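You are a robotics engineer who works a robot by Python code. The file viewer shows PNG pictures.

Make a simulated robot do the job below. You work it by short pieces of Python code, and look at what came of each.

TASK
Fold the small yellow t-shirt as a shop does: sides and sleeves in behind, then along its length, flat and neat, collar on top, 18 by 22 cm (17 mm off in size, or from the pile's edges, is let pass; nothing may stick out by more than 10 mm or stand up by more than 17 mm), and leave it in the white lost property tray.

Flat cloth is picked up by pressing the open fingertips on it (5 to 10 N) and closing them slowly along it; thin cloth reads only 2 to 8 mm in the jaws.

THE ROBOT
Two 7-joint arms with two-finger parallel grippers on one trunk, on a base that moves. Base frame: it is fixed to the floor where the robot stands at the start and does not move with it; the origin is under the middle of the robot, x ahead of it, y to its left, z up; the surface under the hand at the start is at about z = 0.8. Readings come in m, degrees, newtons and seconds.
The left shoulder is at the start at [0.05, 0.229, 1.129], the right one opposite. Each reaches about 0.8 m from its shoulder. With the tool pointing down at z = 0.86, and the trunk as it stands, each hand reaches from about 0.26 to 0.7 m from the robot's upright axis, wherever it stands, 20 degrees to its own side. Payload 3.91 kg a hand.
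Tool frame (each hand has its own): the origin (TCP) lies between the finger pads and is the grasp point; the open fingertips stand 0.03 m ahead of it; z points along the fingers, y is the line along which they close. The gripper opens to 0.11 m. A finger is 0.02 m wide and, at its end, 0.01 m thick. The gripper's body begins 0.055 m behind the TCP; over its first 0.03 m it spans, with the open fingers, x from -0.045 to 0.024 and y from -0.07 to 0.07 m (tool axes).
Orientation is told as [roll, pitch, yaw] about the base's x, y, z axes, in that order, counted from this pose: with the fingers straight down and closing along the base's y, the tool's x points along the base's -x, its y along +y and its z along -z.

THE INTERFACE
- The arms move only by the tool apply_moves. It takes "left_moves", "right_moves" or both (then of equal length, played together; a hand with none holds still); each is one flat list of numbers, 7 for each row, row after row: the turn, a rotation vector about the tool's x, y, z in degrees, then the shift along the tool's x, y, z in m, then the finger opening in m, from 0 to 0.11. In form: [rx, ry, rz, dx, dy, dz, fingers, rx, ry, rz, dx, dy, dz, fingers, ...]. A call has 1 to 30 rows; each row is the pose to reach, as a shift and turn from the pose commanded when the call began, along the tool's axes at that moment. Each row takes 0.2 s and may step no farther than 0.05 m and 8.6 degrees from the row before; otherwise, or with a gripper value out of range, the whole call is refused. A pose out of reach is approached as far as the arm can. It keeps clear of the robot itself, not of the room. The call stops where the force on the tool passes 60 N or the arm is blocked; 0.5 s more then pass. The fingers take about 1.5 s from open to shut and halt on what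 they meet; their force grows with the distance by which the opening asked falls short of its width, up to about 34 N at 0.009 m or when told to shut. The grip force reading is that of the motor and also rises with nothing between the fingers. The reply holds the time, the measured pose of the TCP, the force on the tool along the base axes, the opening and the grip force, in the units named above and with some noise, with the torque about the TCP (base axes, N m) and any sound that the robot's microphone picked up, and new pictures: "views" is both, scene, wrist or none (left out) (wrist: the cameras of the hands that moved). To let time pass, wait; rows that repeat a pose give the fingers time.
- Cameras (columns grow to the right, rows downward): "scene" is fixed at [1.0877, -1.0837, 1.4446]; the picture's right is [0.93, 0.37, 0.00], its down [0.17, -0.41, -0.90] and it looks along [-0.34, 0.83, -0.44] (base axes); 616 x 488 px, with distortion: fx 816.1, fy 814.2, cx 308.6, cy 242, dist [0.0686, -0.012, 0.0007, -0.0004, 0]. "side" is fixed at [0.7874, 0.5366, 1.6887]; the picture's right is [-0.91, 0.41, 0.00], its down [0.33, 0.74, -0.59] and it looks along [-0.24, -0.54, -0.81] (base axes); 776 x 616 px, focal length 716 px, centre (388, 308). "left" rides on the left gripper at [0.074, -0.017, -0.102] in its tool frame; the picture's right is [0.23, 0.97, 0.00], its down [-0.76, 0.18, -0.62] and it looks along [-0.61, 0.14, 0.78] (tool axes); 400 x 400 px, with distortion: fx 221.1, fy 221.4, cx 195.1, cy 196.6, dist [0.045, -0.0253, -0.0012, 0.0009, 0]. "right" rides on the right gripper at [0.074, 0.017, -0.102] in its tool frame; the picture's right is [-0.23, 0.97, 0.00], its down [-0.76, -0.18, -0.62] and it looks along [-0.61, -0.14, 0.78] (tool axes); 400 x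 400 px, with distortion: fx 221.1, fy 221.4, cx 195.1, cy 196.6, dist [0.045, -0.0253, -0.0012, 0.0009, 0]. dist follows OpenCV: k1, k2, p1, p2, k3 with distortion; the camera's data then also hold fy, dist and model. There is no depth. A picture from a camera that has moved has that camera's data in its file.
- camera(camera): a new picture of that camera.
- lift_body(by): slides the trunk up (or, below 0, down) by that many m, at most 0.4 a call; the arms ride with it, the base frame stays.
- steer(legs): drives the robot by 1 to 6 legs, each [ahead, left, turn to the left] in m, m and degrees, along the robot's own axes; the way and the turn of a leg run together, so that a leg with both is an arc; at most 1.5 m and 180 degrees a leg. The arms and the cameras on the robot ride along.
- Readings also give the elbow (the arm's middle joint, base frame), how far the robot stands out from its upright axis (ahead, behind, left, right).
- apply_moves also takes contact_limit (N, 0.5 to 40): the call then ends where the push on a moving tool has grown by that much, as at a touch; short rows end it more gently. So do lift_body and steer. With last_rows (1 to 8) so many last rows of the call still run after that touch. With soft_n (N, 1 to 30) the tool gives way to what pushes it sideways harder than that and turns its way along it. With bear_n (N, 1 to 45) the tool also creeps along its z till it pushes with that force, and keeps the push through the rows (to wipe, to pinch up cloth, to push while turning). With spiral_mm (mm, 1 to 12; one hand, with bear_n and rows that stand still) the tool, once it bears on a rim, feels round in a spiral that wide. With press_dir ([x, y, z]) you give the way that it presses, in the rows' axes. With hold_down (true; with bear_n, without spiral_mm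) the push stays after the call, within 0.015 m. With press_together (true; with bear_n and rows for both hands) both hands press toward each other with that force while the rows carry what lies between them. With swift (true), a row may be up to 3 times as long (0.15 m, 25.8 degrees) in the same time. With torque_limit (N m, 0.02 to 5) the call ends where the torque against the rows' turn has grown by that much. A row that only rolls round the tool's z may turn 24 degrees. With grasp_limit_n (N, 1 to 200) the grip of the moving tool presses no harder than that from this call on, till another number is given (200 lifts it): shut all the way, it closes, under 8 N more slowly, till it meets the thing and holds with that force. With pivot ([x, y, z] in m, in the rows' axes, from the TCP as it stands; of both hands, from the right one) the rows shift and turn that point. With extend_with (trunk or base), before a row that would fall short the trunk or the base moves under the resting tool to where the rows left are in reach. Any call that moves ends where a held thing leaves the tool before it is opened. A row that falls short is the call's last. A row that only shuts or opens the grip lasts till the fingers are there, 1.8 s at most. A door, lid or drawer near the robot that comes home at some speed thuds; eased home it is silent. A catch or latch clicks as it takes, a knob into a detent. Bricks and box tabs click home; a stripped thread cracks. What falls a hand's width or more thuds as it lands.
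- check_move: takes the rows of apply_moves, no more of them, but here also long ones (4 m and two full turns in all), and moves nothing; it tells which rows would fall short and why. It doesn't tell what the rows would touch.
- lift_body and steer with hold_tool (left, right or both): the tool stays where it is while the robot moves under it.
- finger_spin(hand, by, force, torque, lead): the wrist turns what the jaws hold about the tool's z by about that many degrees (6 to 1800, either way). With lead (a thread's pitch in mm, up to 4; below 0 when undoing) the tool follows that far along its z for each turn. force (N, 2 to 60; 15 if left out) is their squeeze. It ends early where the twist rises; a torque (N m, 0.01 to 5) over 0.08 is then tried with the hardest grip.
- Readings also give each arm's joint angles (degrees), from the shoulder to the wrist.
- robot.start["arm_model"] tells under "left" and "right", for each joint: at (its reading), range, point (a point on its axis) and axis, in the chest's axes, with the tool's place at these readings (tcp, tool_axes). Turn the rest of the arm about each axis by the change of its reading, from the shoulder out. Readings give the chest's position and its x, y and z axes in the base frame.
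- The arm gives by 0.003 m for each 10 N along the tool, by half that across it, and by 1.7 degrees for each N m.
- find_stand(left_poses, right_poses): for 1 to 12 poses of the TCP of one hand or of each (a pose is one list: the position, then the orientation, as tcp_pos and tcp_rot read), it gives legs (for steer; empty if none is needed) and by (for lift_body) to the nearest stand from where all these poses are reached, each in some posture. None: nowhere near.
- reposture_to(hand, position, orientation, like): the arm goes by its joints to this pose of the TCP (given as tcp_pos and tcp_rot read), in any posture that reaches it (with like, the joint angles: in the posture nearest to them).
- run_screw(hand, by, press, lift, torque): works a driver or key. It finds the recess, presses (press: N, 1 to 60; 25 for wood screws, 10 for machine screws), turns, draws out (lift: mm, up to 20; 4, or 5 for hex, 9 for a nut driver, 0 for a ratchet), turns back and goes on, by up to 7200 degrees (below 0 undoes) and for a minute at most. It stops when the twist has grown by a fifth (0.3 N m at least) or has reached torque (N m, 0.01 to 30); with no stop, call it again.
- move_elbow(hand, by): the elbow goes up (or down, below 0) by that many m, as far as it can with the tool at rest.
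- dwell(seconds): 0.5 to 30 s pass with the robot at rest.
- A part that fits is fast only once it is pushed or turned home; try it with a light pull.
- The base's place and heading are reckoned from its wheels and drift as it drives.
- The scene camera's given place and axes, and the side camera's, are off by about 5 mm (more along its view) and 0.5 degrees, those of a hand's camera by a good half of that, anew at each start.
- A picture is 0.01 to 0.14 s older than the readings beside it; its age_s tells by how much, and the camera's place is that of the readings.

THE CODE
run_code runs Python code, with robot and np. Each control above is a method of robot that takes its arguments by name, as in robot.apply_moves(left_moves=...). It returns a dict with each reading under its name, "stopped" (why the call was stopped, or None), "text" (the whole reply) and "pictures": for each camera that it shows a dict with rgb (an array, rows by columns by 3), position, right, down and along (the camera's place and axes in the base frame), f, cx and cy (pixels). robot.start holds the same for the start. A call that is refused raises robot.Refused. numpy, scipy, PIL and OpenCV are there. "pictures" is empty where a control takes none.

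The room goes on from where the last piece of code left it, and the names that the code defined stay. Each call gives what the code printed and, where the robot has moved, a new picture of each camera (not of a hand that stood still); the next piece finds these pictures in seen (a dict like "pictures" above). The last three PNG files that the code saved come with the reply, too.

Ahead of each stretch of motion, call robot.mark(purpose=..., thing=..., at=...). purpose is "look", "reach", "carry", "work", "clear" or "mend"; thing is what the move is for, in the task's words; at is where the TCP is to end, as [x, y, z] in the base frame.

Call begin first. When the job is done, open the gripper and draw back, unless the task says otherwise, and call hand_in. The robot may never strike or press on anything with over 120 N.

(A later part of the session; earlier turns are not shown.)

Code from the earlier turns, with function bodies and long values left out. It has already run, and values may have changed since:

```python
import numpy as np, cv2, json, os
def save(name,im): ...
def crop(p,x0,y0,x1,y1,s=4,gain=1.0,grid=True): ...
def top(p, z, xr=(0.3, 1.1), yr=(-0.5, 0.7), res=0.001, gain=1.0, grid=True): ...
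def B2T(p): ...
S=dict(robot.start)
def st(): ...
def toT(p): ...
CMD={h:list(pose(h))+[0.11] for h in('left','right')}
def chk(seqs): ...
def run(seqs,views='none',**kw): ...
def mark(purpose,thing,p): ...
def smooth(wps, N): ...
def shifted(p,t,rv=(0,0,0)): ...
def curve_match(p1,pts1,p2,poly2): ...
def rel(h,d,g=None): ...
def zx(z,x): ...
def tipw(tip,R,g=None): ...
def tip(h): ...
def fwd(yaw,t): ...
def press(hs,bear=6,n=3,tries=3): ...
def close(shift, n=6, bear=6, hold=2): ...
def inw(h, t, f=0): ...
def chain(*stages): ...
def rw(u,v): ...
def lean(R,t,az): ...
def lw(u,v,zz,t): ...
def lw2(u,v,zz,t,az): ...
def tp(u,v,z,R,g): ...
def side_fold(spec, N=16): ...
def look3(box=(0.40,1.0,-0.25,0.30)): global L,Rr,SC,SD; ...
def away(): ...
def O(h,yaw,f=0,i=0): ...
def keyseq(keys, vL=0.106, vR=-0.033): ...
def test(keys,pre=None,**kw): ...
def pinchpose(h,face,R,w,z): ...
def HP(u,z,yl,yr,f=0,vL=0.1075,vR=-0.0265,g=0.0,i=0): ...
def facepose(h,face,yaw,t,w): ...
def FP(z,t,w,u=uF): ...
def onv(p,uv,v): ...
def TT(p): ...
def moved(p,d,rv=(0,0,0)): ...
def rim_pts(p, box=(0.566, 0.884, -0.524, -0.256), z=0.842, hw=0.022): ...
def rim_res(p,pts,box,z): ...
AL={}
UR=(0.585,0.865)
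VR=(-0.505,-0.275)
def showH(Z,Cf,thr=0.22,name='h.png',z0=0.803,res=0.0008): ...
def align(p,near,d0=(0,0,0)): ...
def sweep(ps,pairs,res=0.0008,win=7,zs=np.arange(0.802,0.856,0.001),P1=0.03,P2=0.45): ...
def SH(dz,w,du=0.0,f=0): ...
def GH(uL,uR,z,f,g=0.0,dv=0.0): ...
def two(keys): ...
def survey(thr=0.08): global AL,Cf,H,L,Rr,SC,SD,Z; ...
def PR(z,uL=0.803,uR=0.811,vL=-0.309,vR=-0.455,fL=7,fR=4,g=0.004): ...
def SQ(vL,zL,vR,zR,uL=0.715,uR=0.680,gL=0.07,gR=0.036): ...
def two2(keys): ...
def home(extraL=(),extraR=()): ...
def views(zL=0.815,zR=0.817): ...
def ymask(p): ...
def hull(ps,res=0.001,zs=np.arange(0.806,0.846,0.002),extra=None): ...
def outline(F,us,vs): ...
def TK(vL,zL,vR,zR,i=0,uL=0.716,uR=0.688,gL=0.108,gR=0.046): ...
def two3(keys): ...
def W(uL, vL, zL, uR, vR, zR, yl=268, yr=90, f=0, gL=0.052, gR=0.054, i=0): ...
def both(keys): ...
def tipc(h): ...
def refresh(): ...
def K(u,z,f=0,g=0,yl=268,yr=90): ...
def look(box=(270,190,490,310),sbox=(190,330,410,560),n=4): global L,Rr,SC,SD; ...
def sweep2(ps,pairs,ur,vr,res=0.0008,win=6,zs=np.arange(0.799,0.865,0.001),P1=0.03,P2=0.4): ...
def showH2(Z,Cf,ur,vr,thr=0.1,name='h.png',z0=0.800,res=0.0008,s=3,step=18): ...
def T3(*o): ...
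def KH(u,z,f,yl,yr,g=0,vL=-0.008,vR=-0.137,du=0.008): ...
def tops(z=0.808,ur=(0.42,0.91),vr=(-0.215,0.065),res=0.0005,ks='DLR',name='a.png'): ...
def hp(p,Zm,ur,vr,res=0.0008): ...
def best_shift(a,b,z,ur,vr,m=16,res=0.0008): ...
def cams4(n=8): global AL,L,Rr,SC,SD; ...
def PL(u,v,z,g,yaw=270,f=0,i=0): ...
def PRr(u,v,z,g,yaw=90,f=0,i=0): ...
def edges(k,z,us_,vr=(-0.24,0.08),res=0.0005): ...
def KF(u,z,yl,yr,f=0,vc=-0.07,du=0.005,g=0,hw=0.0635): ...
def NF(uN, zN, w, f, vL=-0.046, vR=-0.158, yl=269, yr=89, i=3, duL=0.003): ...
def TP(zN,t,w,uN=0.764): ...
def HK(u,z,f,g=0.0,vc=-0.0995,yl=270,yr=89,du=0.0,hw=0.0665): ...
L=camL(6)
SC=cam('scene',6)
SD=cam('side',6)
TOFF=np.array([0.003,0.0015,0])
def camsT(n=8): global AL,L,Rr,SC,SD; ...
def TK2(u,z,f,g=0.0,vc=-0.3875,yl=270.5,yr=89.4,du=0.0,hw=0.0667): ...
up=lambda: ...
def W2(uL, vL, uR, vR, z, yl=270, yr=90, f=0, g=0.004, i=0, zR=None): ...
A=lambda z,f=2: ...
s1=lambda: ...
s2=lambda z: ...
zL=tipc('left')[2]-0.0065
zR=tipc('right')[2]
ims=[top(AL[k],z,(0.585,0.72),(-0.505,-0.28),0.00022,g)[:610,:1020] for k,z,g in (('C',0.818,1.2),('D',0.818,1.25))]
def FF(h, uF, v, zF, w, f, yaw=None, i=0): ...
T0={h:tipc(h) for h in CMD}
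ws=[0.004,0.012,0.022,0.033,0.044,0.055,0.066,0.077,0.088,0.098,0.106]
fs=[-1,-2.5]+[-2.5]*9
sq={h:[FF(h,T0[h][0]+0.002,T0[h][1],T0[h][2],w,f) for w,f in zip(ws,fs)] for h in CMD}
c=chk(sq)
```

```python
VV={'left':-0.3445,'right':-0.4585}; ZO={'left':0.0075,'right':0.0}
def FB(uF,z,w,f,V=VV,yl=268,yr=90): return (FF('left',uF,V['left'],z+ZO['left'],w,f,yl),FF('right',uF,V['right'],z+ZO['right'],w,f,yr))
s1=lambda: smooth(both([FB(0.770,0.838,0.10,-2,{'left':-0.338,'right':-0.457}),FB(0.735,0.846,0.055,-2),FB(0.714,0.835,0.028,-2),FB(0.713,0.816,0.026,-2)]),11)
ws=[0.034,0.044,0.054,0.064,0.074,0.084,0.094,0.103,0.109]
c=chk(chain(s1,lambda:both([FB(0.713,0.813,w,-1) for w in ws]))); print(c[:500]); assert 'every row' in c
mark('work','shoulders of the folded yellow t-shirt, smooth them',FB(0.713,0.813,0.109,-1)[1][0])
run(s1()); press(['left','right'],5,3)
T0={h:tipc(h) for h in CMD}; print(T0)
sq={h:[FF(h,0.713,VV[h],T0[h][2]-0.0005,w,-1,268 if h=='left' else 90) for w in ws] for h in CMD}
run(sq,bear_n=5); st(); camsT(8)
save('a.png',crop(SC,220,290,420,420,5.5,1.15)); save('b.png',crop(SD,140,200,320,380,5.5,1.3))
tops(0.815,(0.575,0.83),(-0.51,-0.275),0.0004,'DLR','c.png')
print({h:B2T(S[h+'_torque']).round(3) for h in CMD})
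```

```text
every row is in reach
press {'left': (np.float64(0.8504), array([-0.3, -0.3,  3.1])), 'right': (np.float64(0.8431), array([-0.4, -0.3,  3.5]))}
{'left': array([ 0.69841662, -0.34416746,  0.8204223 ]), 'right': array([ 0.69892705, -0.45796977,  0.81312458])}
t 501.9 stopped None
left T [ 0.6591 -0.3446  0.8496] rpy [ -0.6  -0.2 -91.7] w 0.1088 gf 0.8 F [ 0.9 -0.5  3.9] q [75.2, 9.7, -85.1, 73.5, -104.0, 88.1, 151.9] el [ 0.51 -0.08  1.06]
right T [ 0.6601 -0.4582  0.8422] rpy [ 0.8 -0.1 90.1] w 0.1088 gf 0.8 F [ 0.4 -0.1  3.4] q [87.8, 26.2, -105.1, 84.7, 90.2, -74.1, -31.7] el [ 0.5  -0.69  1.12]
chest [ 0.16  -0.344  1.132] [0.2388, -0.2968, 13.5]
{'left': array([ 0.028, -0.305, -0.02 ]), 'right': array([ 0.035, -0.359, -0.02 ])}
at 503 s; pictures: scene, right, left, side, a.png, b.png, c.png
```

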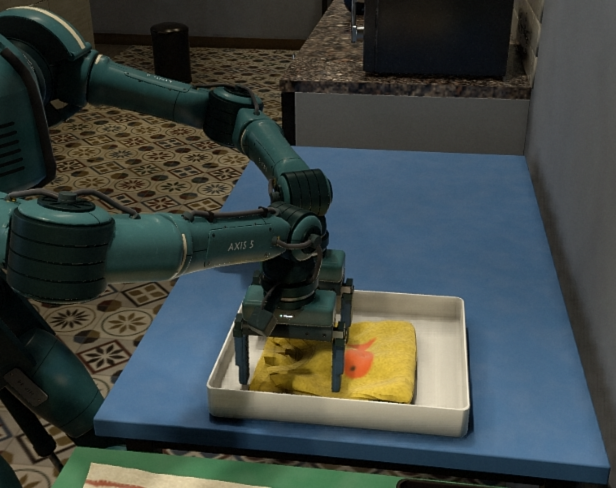

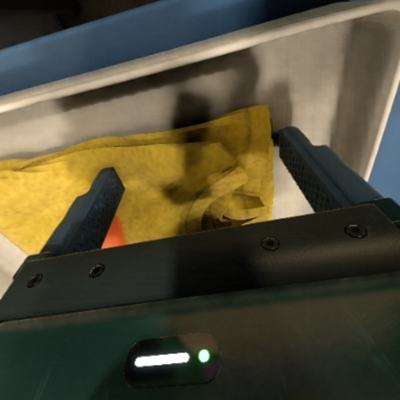

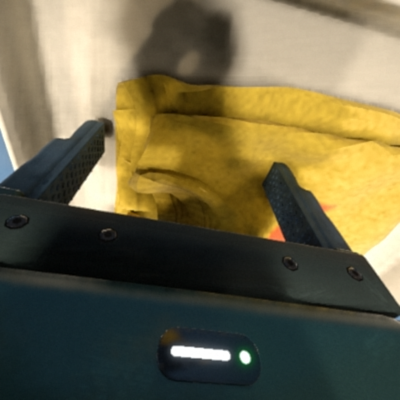

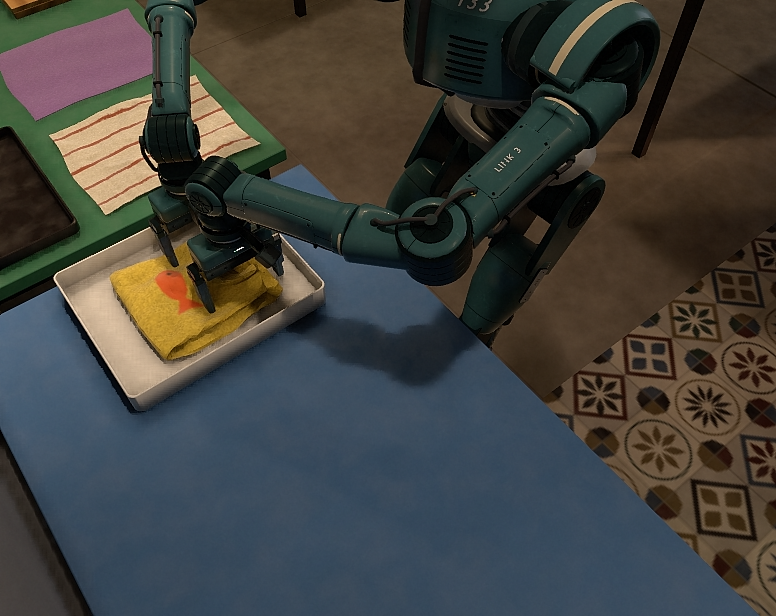

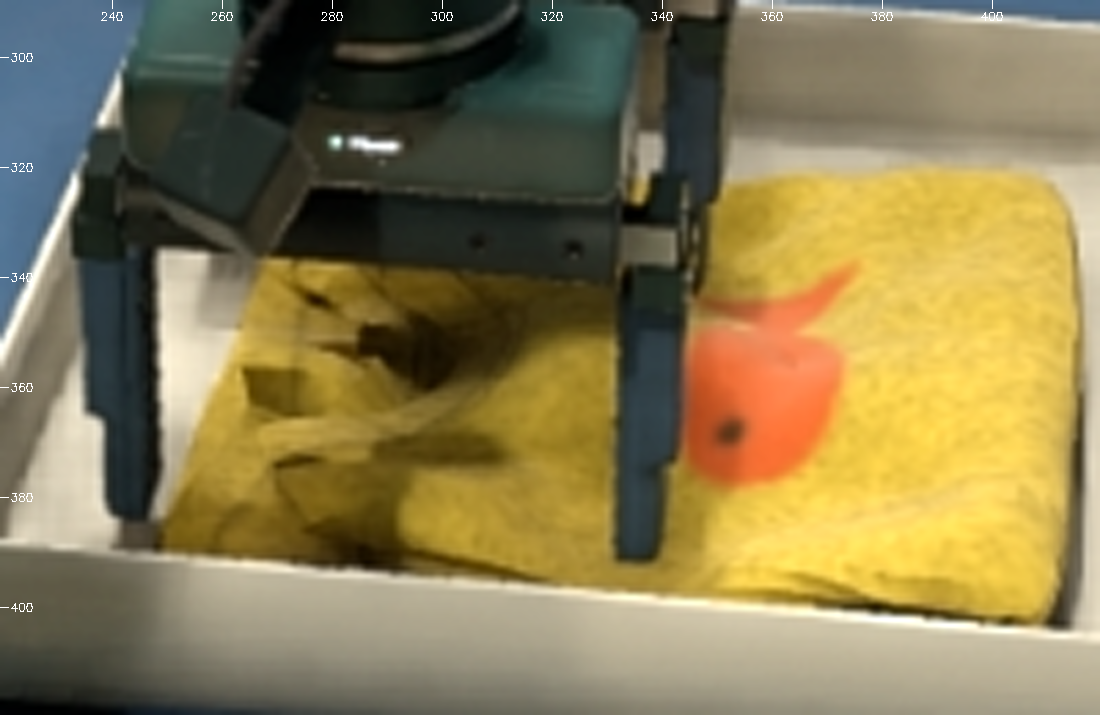

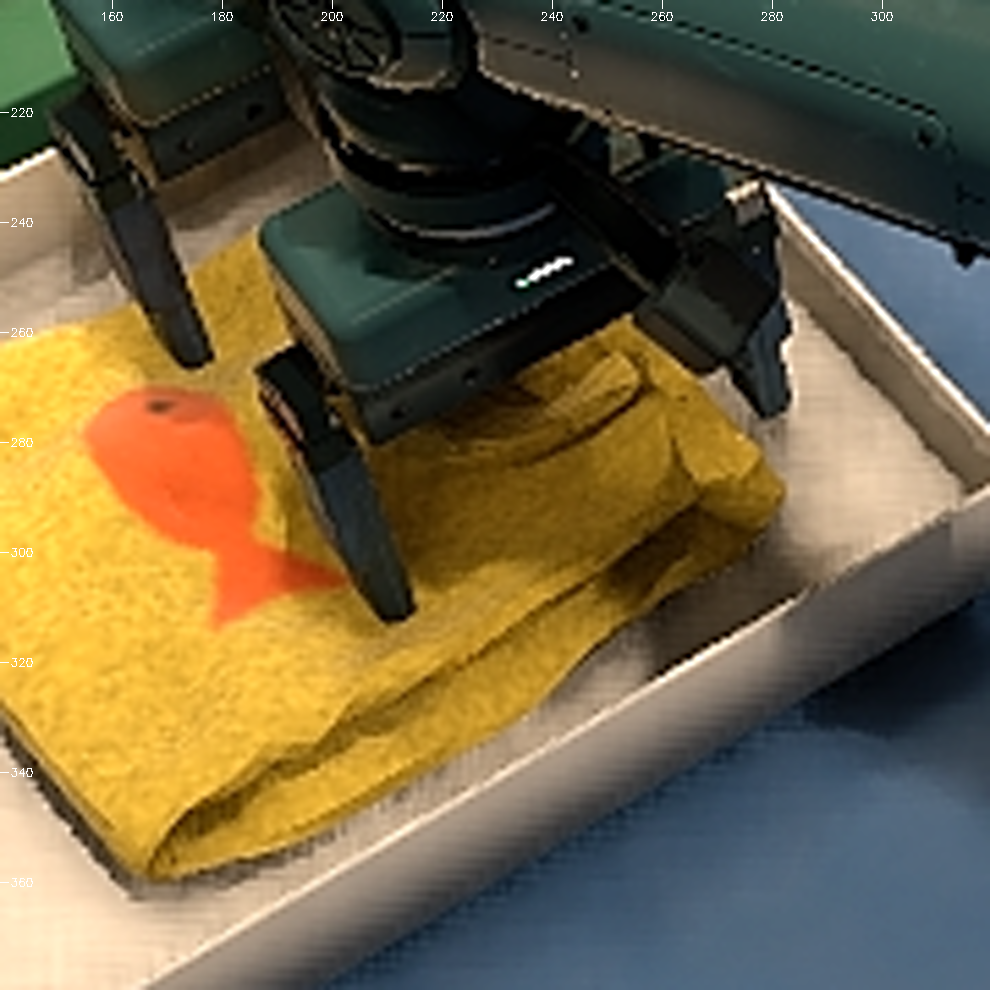

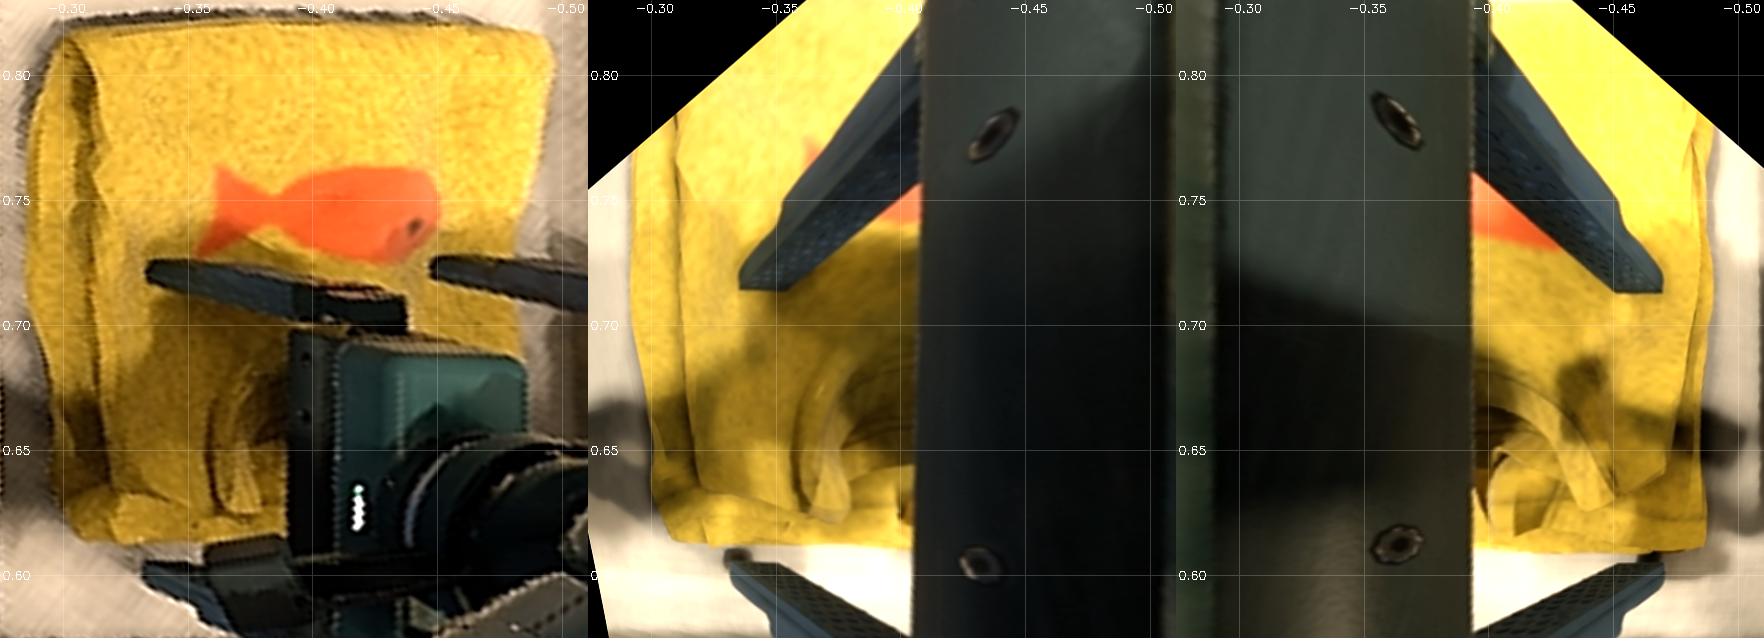

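```python
def LP(v,z,f=1.3,u=0.72,w=0.098): return tp(u,v,z,O('left',270,f),w)
s1=lambda: smooth({'left':[FF('left',0.716,-0.343,0.85,0.106,-1,268),LP(-0.333,0.856,1,0.70,0.10),LP(-0.3285,0.845),LP(-0.328,0.824)],
                   'right':[FF('right',0.714,-0.460,0.845,0.106,-1,90),tp(0.65,-0.475,0.895,O('right',94,0),0.08),tp(0.645,-0.485,0.925,O('right',96,2),0.05),tp(0.645,-0.487,0.935,O('right',96,3),0.03)]},12)
c=chk(s1()); print(c[:500]); assert 'every row' in c
mark('reach','left side of the folded yellow t-shirt',LP(-0.328,0.822)[0])
run(s1()); t0=B2T(S['left_torque']); press(['left'],5,3); st()
print(t0.round(3),B2T(S['left_torque']).round(3),tipc('left'))
camsT(8)
save('a.png',crop(SC,220,280,440,420,5,1.15))
tops(0.812,(0.585,0.84),(-0.51,-0.24),0.00045,'DLR','c.png')
```

```text
every row is in reach
press {'left': (np.float64(0.8501), array([-0.5, -0.4,  3.4]))}
t 506.7 stopped None
left T [ 0.7196 -0.3282  0.8501] rpy [  0.7   0.1 -90.2] w 0.0983 gf 0.1 F [-0.5 -0.4  3.4] q [77.0, 5.4, -84.4, 56.6, -103.7, 86.1, 141.1] el [ 0.51 -0.11  1.06]
right T [ 0.6437 -0.4866  0.963 ] rpy [-2.3  0.4 96. ] w 0.0316 gf 0.1 F [-0.6 -0.1 -0.3] q [100.3, 35.0, -99.8, 96.6, 95.9, -84.2, -35.5] el [ 0.47 -0.74  1.18]
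chest [ 0.161 -0.344  1.131] [0.2388, -0.2968, 13.5]
[ 0.056 -0.065 -0.01 ] [ 0.037 -0.06  -0.02 ] [ 0.71994687 -0.32816713  0.82010228]
at 507 s; pictures: scene, right, left, side, a.png, c.png
```

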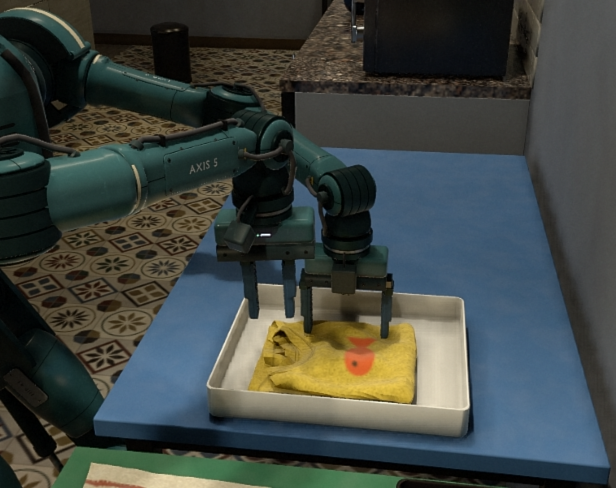

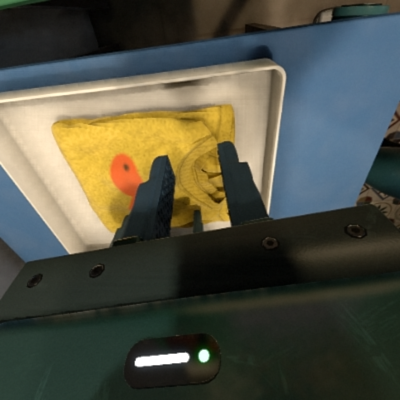

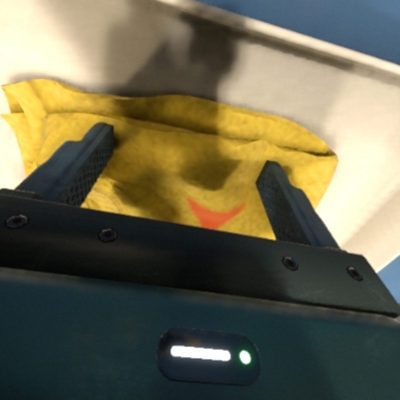

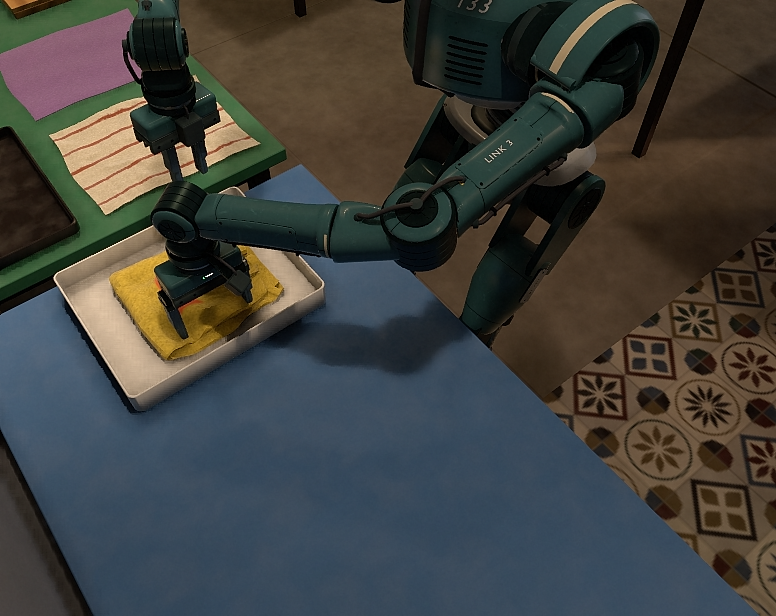

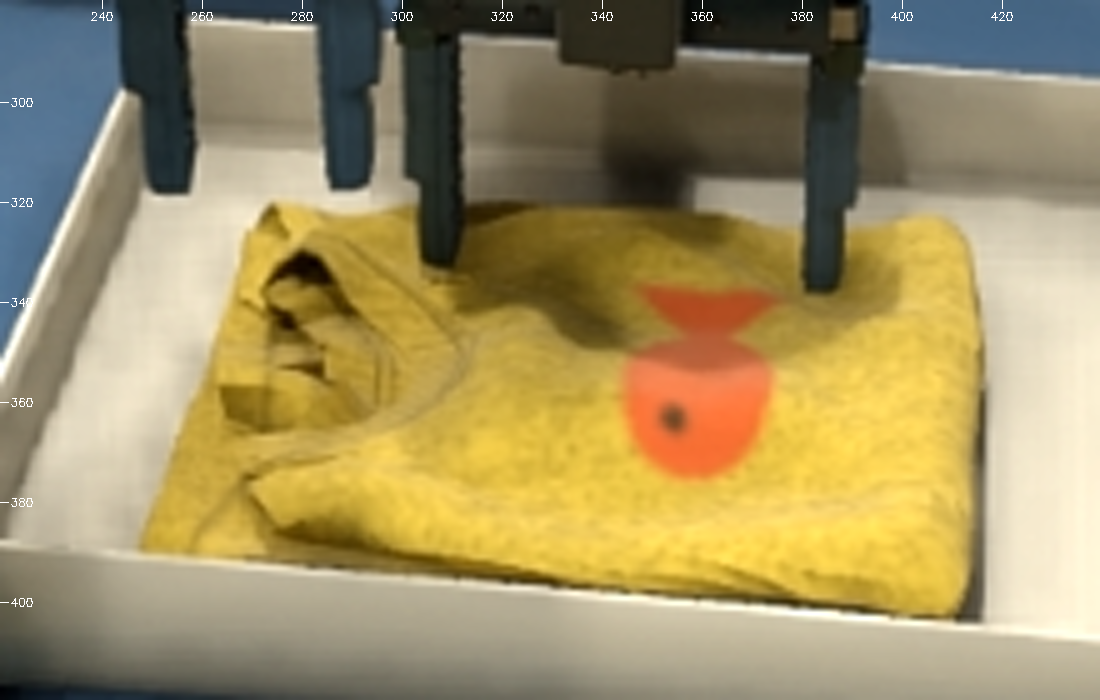

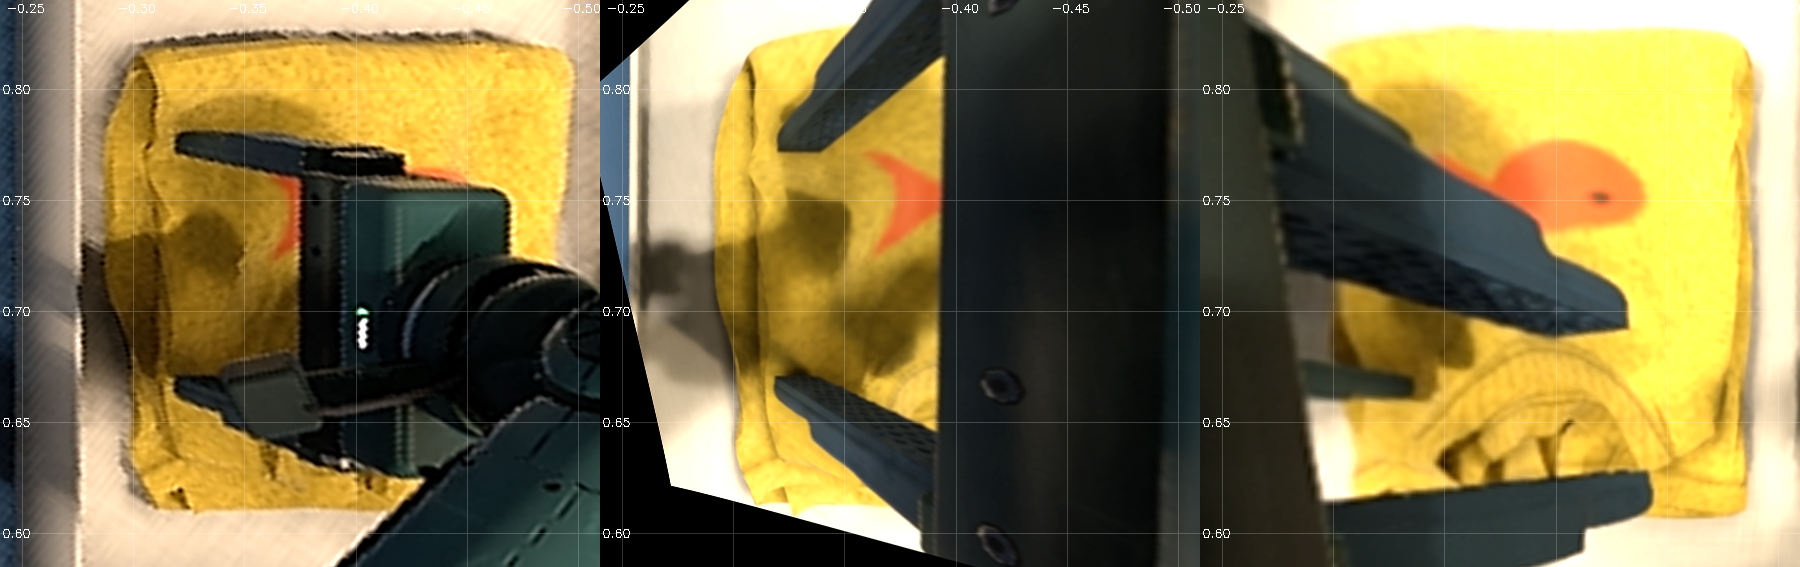

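```python
p,R,g_=CMD['left']
sq=smooth({'left':[(p+[0,0.043,0],R,g_)]},10)
c=chk(sq); assert 'every row' in c,c
mark('work','folded yellow t-shirt, square its side against the tray wall',sq['left'][-1][0])
run(sq,bear_n=4); st(); camsT(8)
save('a.png',crop(SC,220,270,440,410,5,1.15))
save('b.png',crop(L,0,20,400,240,4,1.05))
tops(0.814,(0.585,0.84),(-0.48,-0.235),0.00042,'DLR','c.png')
```

```text
t 509.0 stopped None
left T [ 0.7198 -0.2863  0.85  ] rpy [  0.8  -0.1 -90.3] w 0.0983 gf 0.1 F [-0.5 -1.8  3.7] q [76.7, 12.6, -84.2, 63.0, -103.4, 86.1, 140.0] el [ 0.51 -0.07  1.06]
right T [ 0.6435 -0.4869  0.9631] rpy [-2.3  0.4 96. ] w 0.0316 gf 0.0 F [-0.6  0.1 -0.3] q [100.3, 35.1, -99.8, 96.6, 95.9, -84.2, -35.5] el [ 0.47 -0.74  1.18]
chest [ 0.161 -0.344  1.131] [0.2388, -0.2969, 13.5]
at 509 s; pictures: scene, left, side, a.png, b.png, c.png
```

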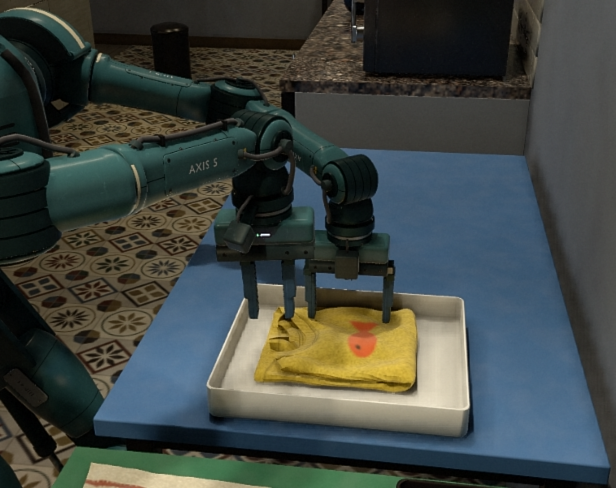

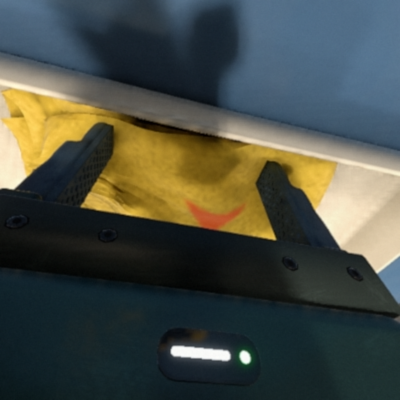

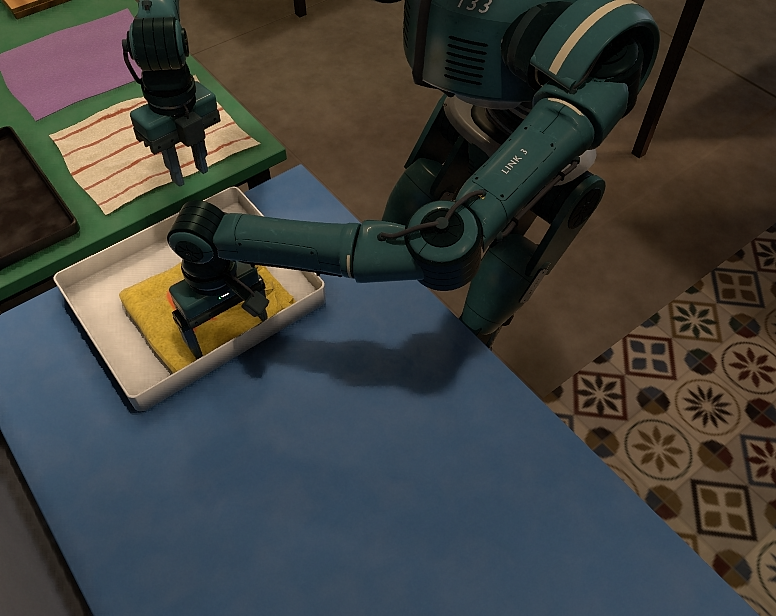

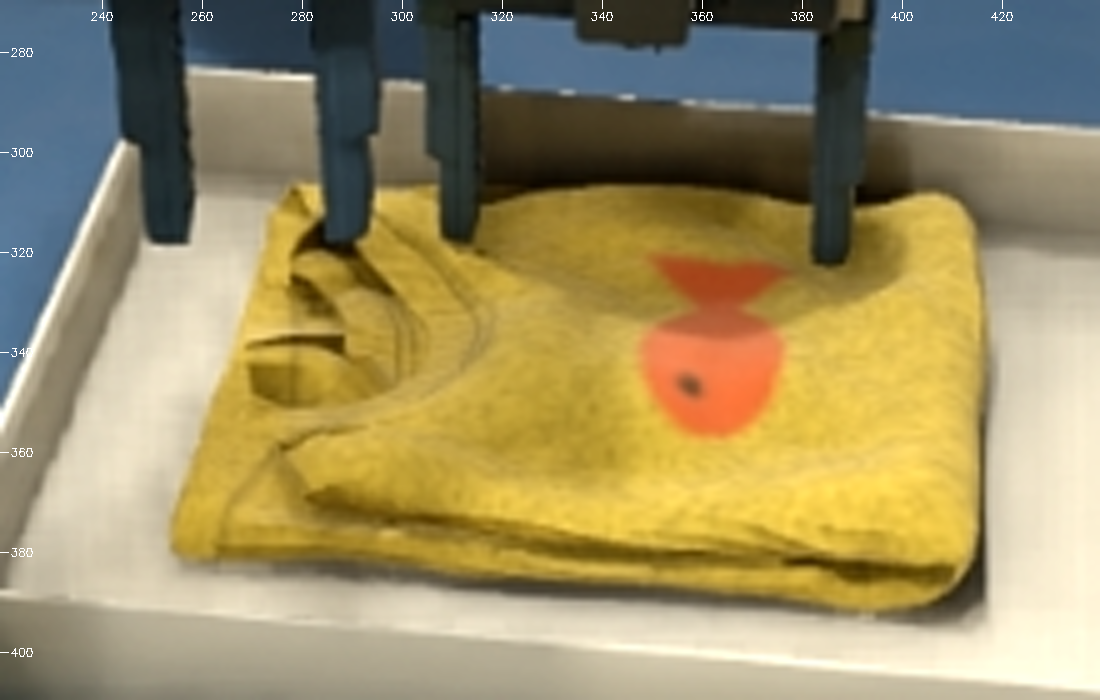

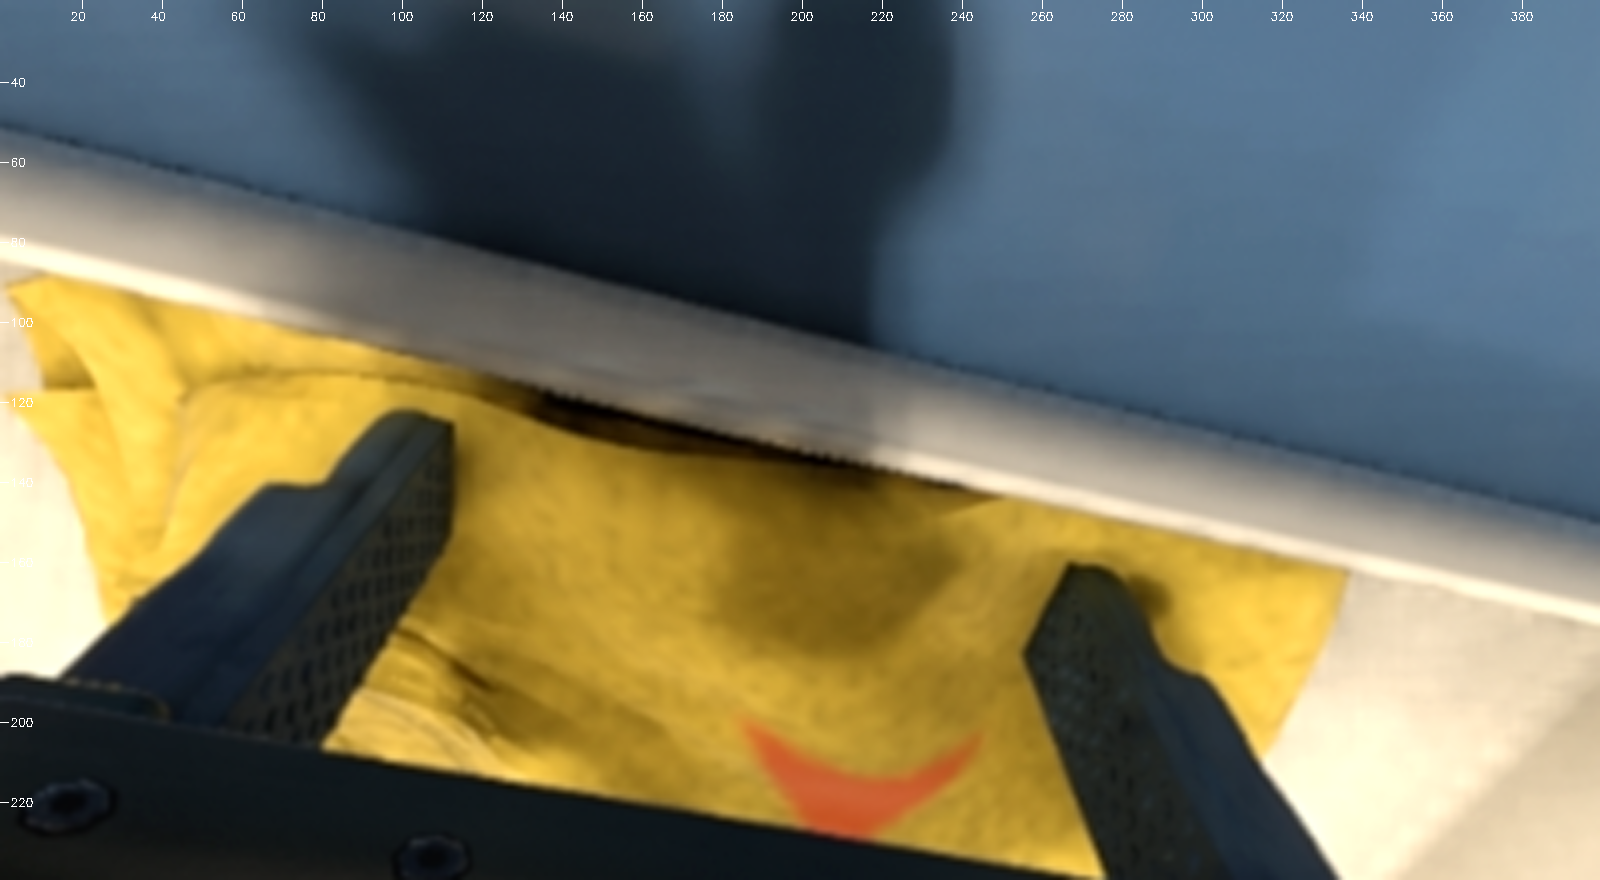

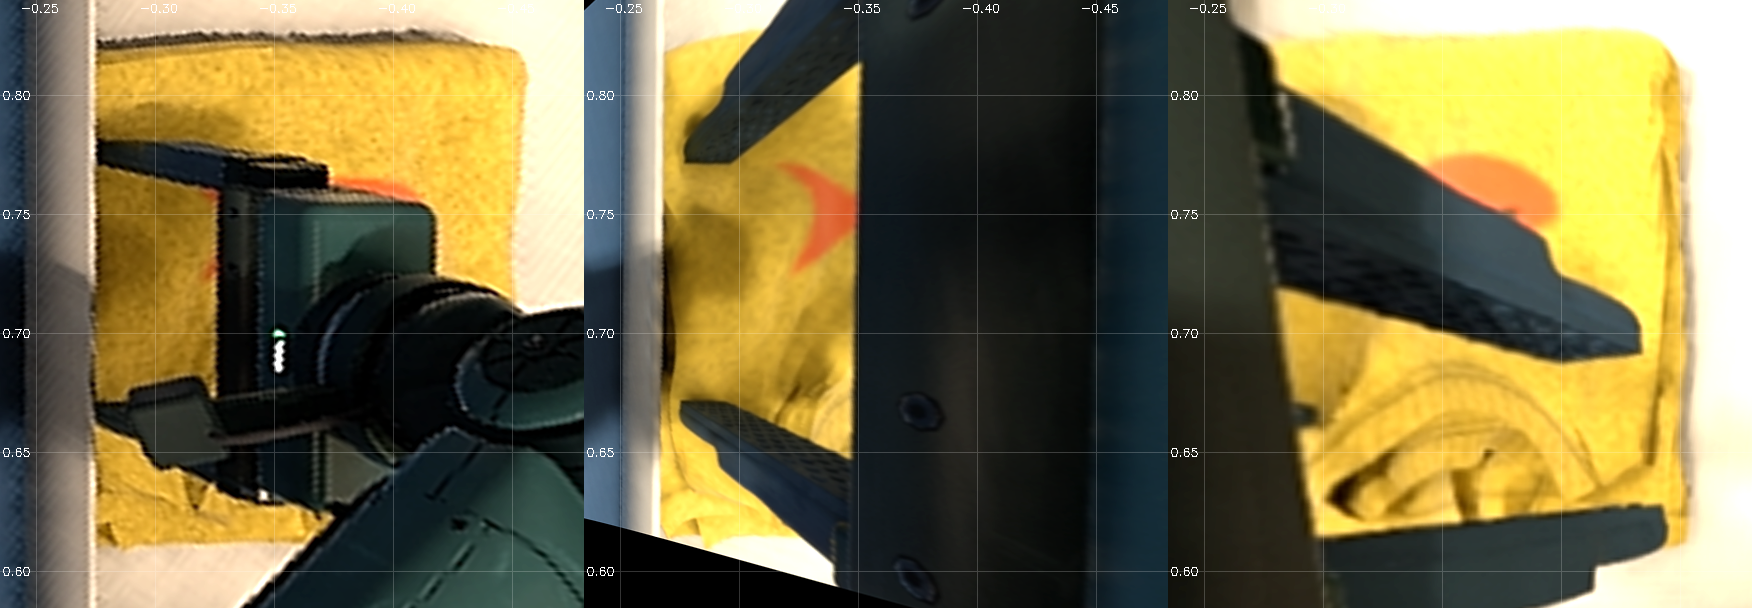

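```python
camsT(14)
im=top(AL['C'],0.8045,(0.57,0.88),(-0.50,-0.19),0.0004,1.1); im2=top(AL['R'],0.8045,(0.57,0.88),(-0.50,-0.19),0.0004,1.1)
save('a.png',np.hstack([im,im2]))
us_=np.arange(0.62,0.825,0.02)
for k,z in (('R',0.808),('C',0.808),('C',0.806),('D',0.826)): print(k,z,[(e[0],e[2]) for e in edges(k,z,us_,(-0.50,-0.40)) if e])
print(AL['R']['position'])
```

```text
R 0.808 [(0.62, -0.451), (0.64, -0.45), (0.66, -0.448), (0.68, -0.449), (0.7, -0.451), (0.72, -0.45), (0.74, -0.449), (0.76, -0.448), (0.78, -0.449), (0.8, -0.449), (0.82, -0.444)]
C 0.808 [(0.62, -0.454), (0.64, -0.454), (0.66, -0.451), (0.68, -0.451), (0.7, -0.454), (0.72, -0.453), (0.74, -0.451), (0.76, -0.453), (0.78, -0.452), (0.8, -0.453), (0.82, -0.44)]
C 0.806 [(0.62, -0.452), (0.64, -0.451), (0.66, -0.448), (0.68, -0.449), (0.7, -0.452), (0.72, -0.451), (0.74, -0.448), (0.76, -0.45), (0.78, -0.449), (0.8, -0.451), (0.82, -0.437)]
D 0.826 [(0.72, -0.442), (0.74, -0.44), (0.76, -0.443), (0.78, -0.443), (0.8, -0.445), (0.82, -0.441)]
[ 0.62966278 -0.56140088  1.0645    ]
at 509 s; pictures: a.png
```

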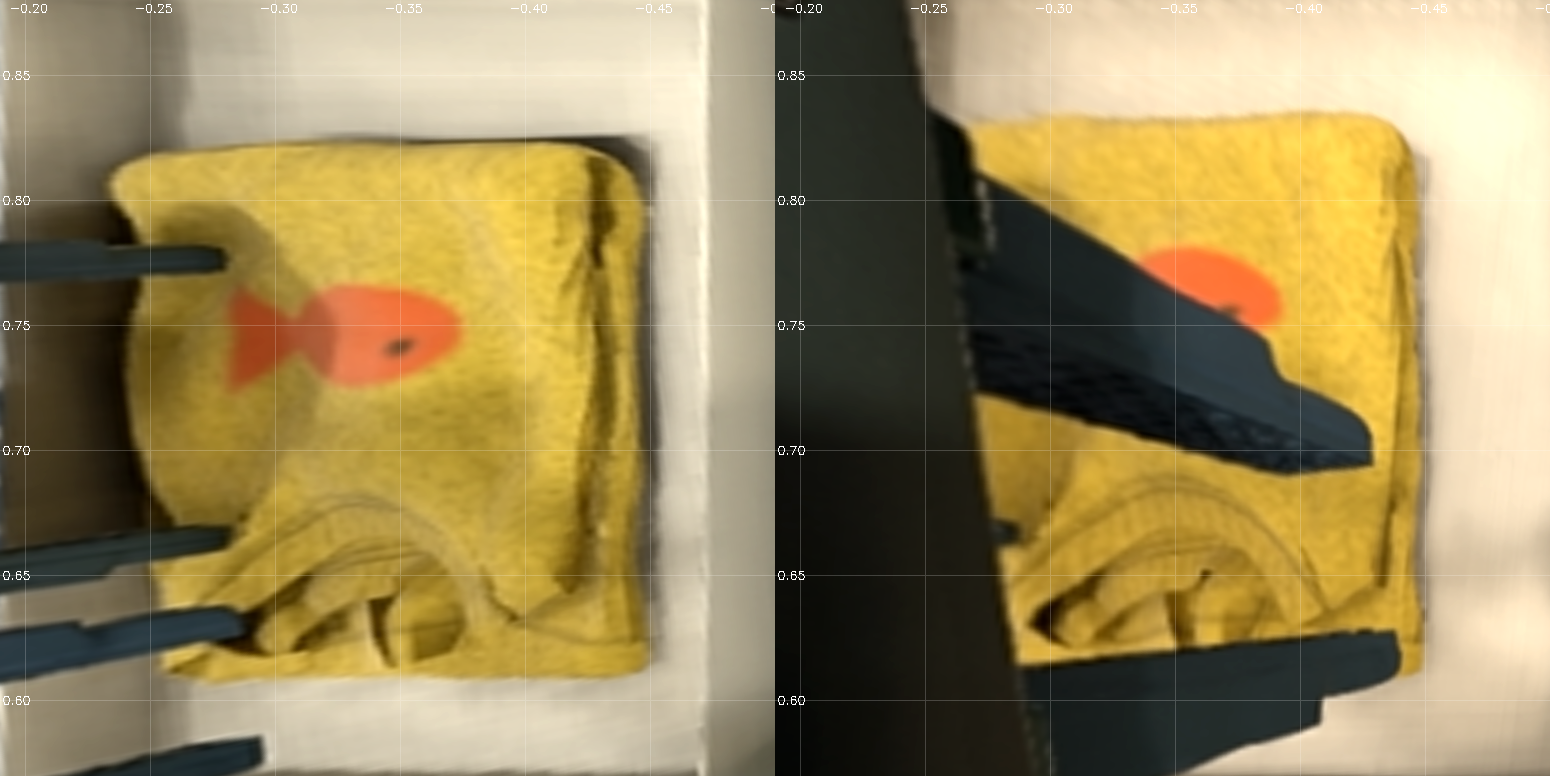

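```python
p,R,g_=CMD['left']
mark('work','folded yellow t-shirt, square its side against the tray wall',p+[0,0.005,0])
run(smooth({'left':[(p+[0,0.005,0],R,g_)]},3),bear_n=4); print(tipc('left'))
p,R,g_=CMD['left']
sq=smooth({'left':[(p+[0,0,0.04],R,g_),tp(0.66,-0.275,0.925,O('left',262,3),0.05),tp(0.578,-0.272,0.955,O('left',250,3),0.008)],
           'right':[tp(0.63,-0.48,0.94,O('right',98,3),0.024),tp(0.605,-0.47,0.946,O('right',102,3),0.015),tp(0.578,-0.46,0.95,O('right',106,3),0.008)]},12)
c=chk(sq); assert 'every row' in c,c
mark('look','folded yellow t-shirt',sq['left'][-1][0])
run(sq); st()
print(UR)
```

```text
[ 0.71903145 -0.28190353  0.82000297]
t 513.4 stopped None
left T [ 0.5774 -0.2705  0.9835] rpy [   2.6    1.2 -109.9] w 0.0078 gf 0.0 F [-0.1 -0.4  0.1] q [85.8, 28.5, -77.3, 108.0, -93.2, 101.0, 148.8] el [0.49 0.01 1.11]
right T [ 0.577  -0.4598  0.9783] rpy [ -2.3   0.9 106.1] w 0.009 gf 0.0 F [-0.6  0.  -0.5] q [103.0, 36.1, -98.3, 111.1, 97.2, -85.3, -32.2] el [ 0.47 -0.74  1.19]
chest [ 0.161 -0.344  1.131] [0.2388, -0.2969, 13.5]
(0.585, 0.865)
at 513 s; pictures: scene, right, left, side
```

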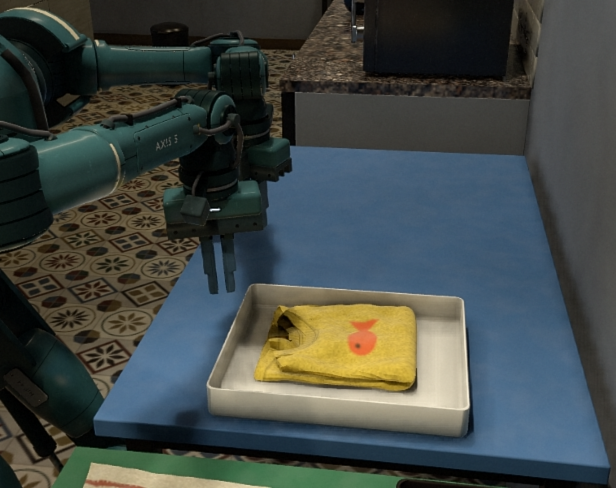

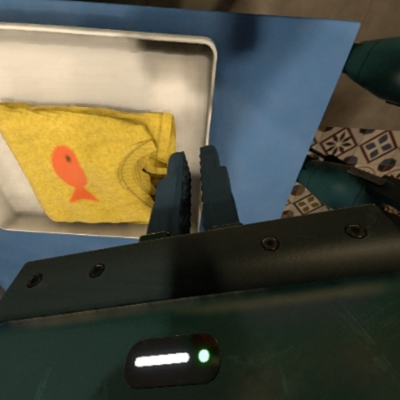

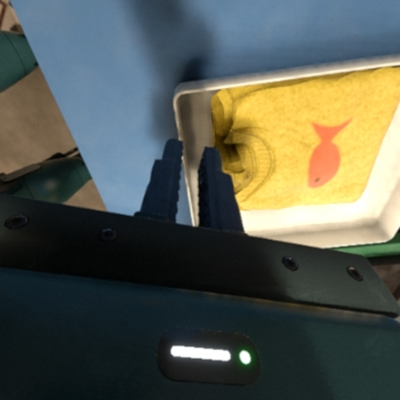

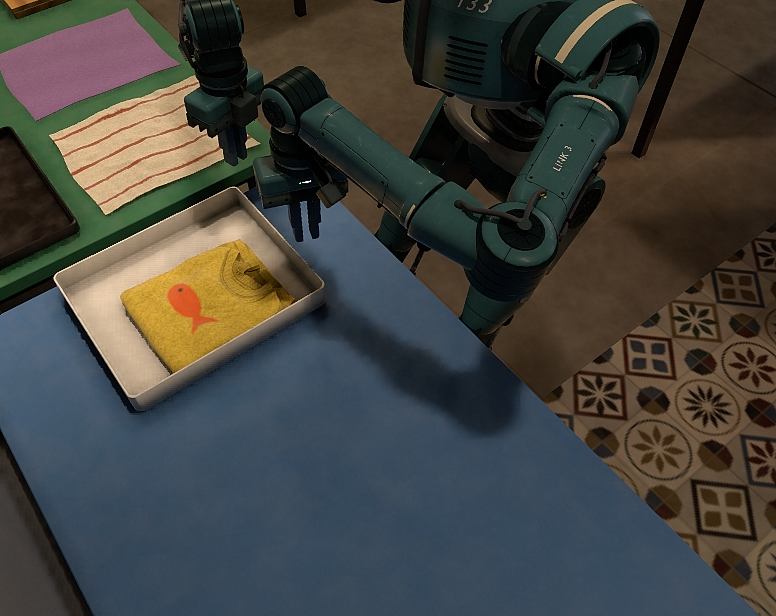

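```python
print(VR); VR=(-0.475,-0.245); UR=(0.59,0.84)
survey()
def views2():
    save('a.png',np.vstack([np.array(crop(SC,235,285,435,405,5.5,1.1))[:660,:1100],np.array(crop(SD,110,225,310,385,5.5,1.3))[:880,:1100]]))
    ims=[np.array(top(AL[k],z,(0.59,0.84),(-0.475,-0.245),0.00038,g))[:655,:600] for k,g,z in (('L',1.0,0.82),('R',1.1,0.82),('D',1.25,0.82))]
    save('b.png',np.hstack(ims))
views2()
us_=np.arange(0.62,0.825,0.02)
for k,z in (('R',0.808),('C',0.807)): print(k,z,[(e[0],e[2]) for e in edges(k,z,us_,(-0.50,-0.40)) if e])
```

```text
(-0.505, -0.275)
L [-0.0009 -0.0004 -0.011   0.0011  0.0025  0.0041] 26
R [-0.0019 -0.0007 -0.0013 -0.0004  0.0017  0.0009] 19
height pct [ 9. 17. 21. 25. 29. 38.]
R 0.808 [(0.62, -0.448), (0.64, -0.446), (0.66, -0.445), (0.68, -0.447), (0.7, -0.448), (0.72, -0.447), (0.74, -0.446), (0.76, -0.445), (0.78, -0.445), (0.8, -0.446), (0.82, -0.433)]
C 0.807 [(0.62, -0.452), (0.64, -0.451), (0.66, -0.449), (0.68, -0.45), (0.7, -0.45), (0.72, -0.451), (0.74, -0.45), (0.76, -0.448), (0.78, -0.45), (0.8, -0.451), (0.82, -0.431)]
at 513 s; pictures: h.png, a.png, b.png
```

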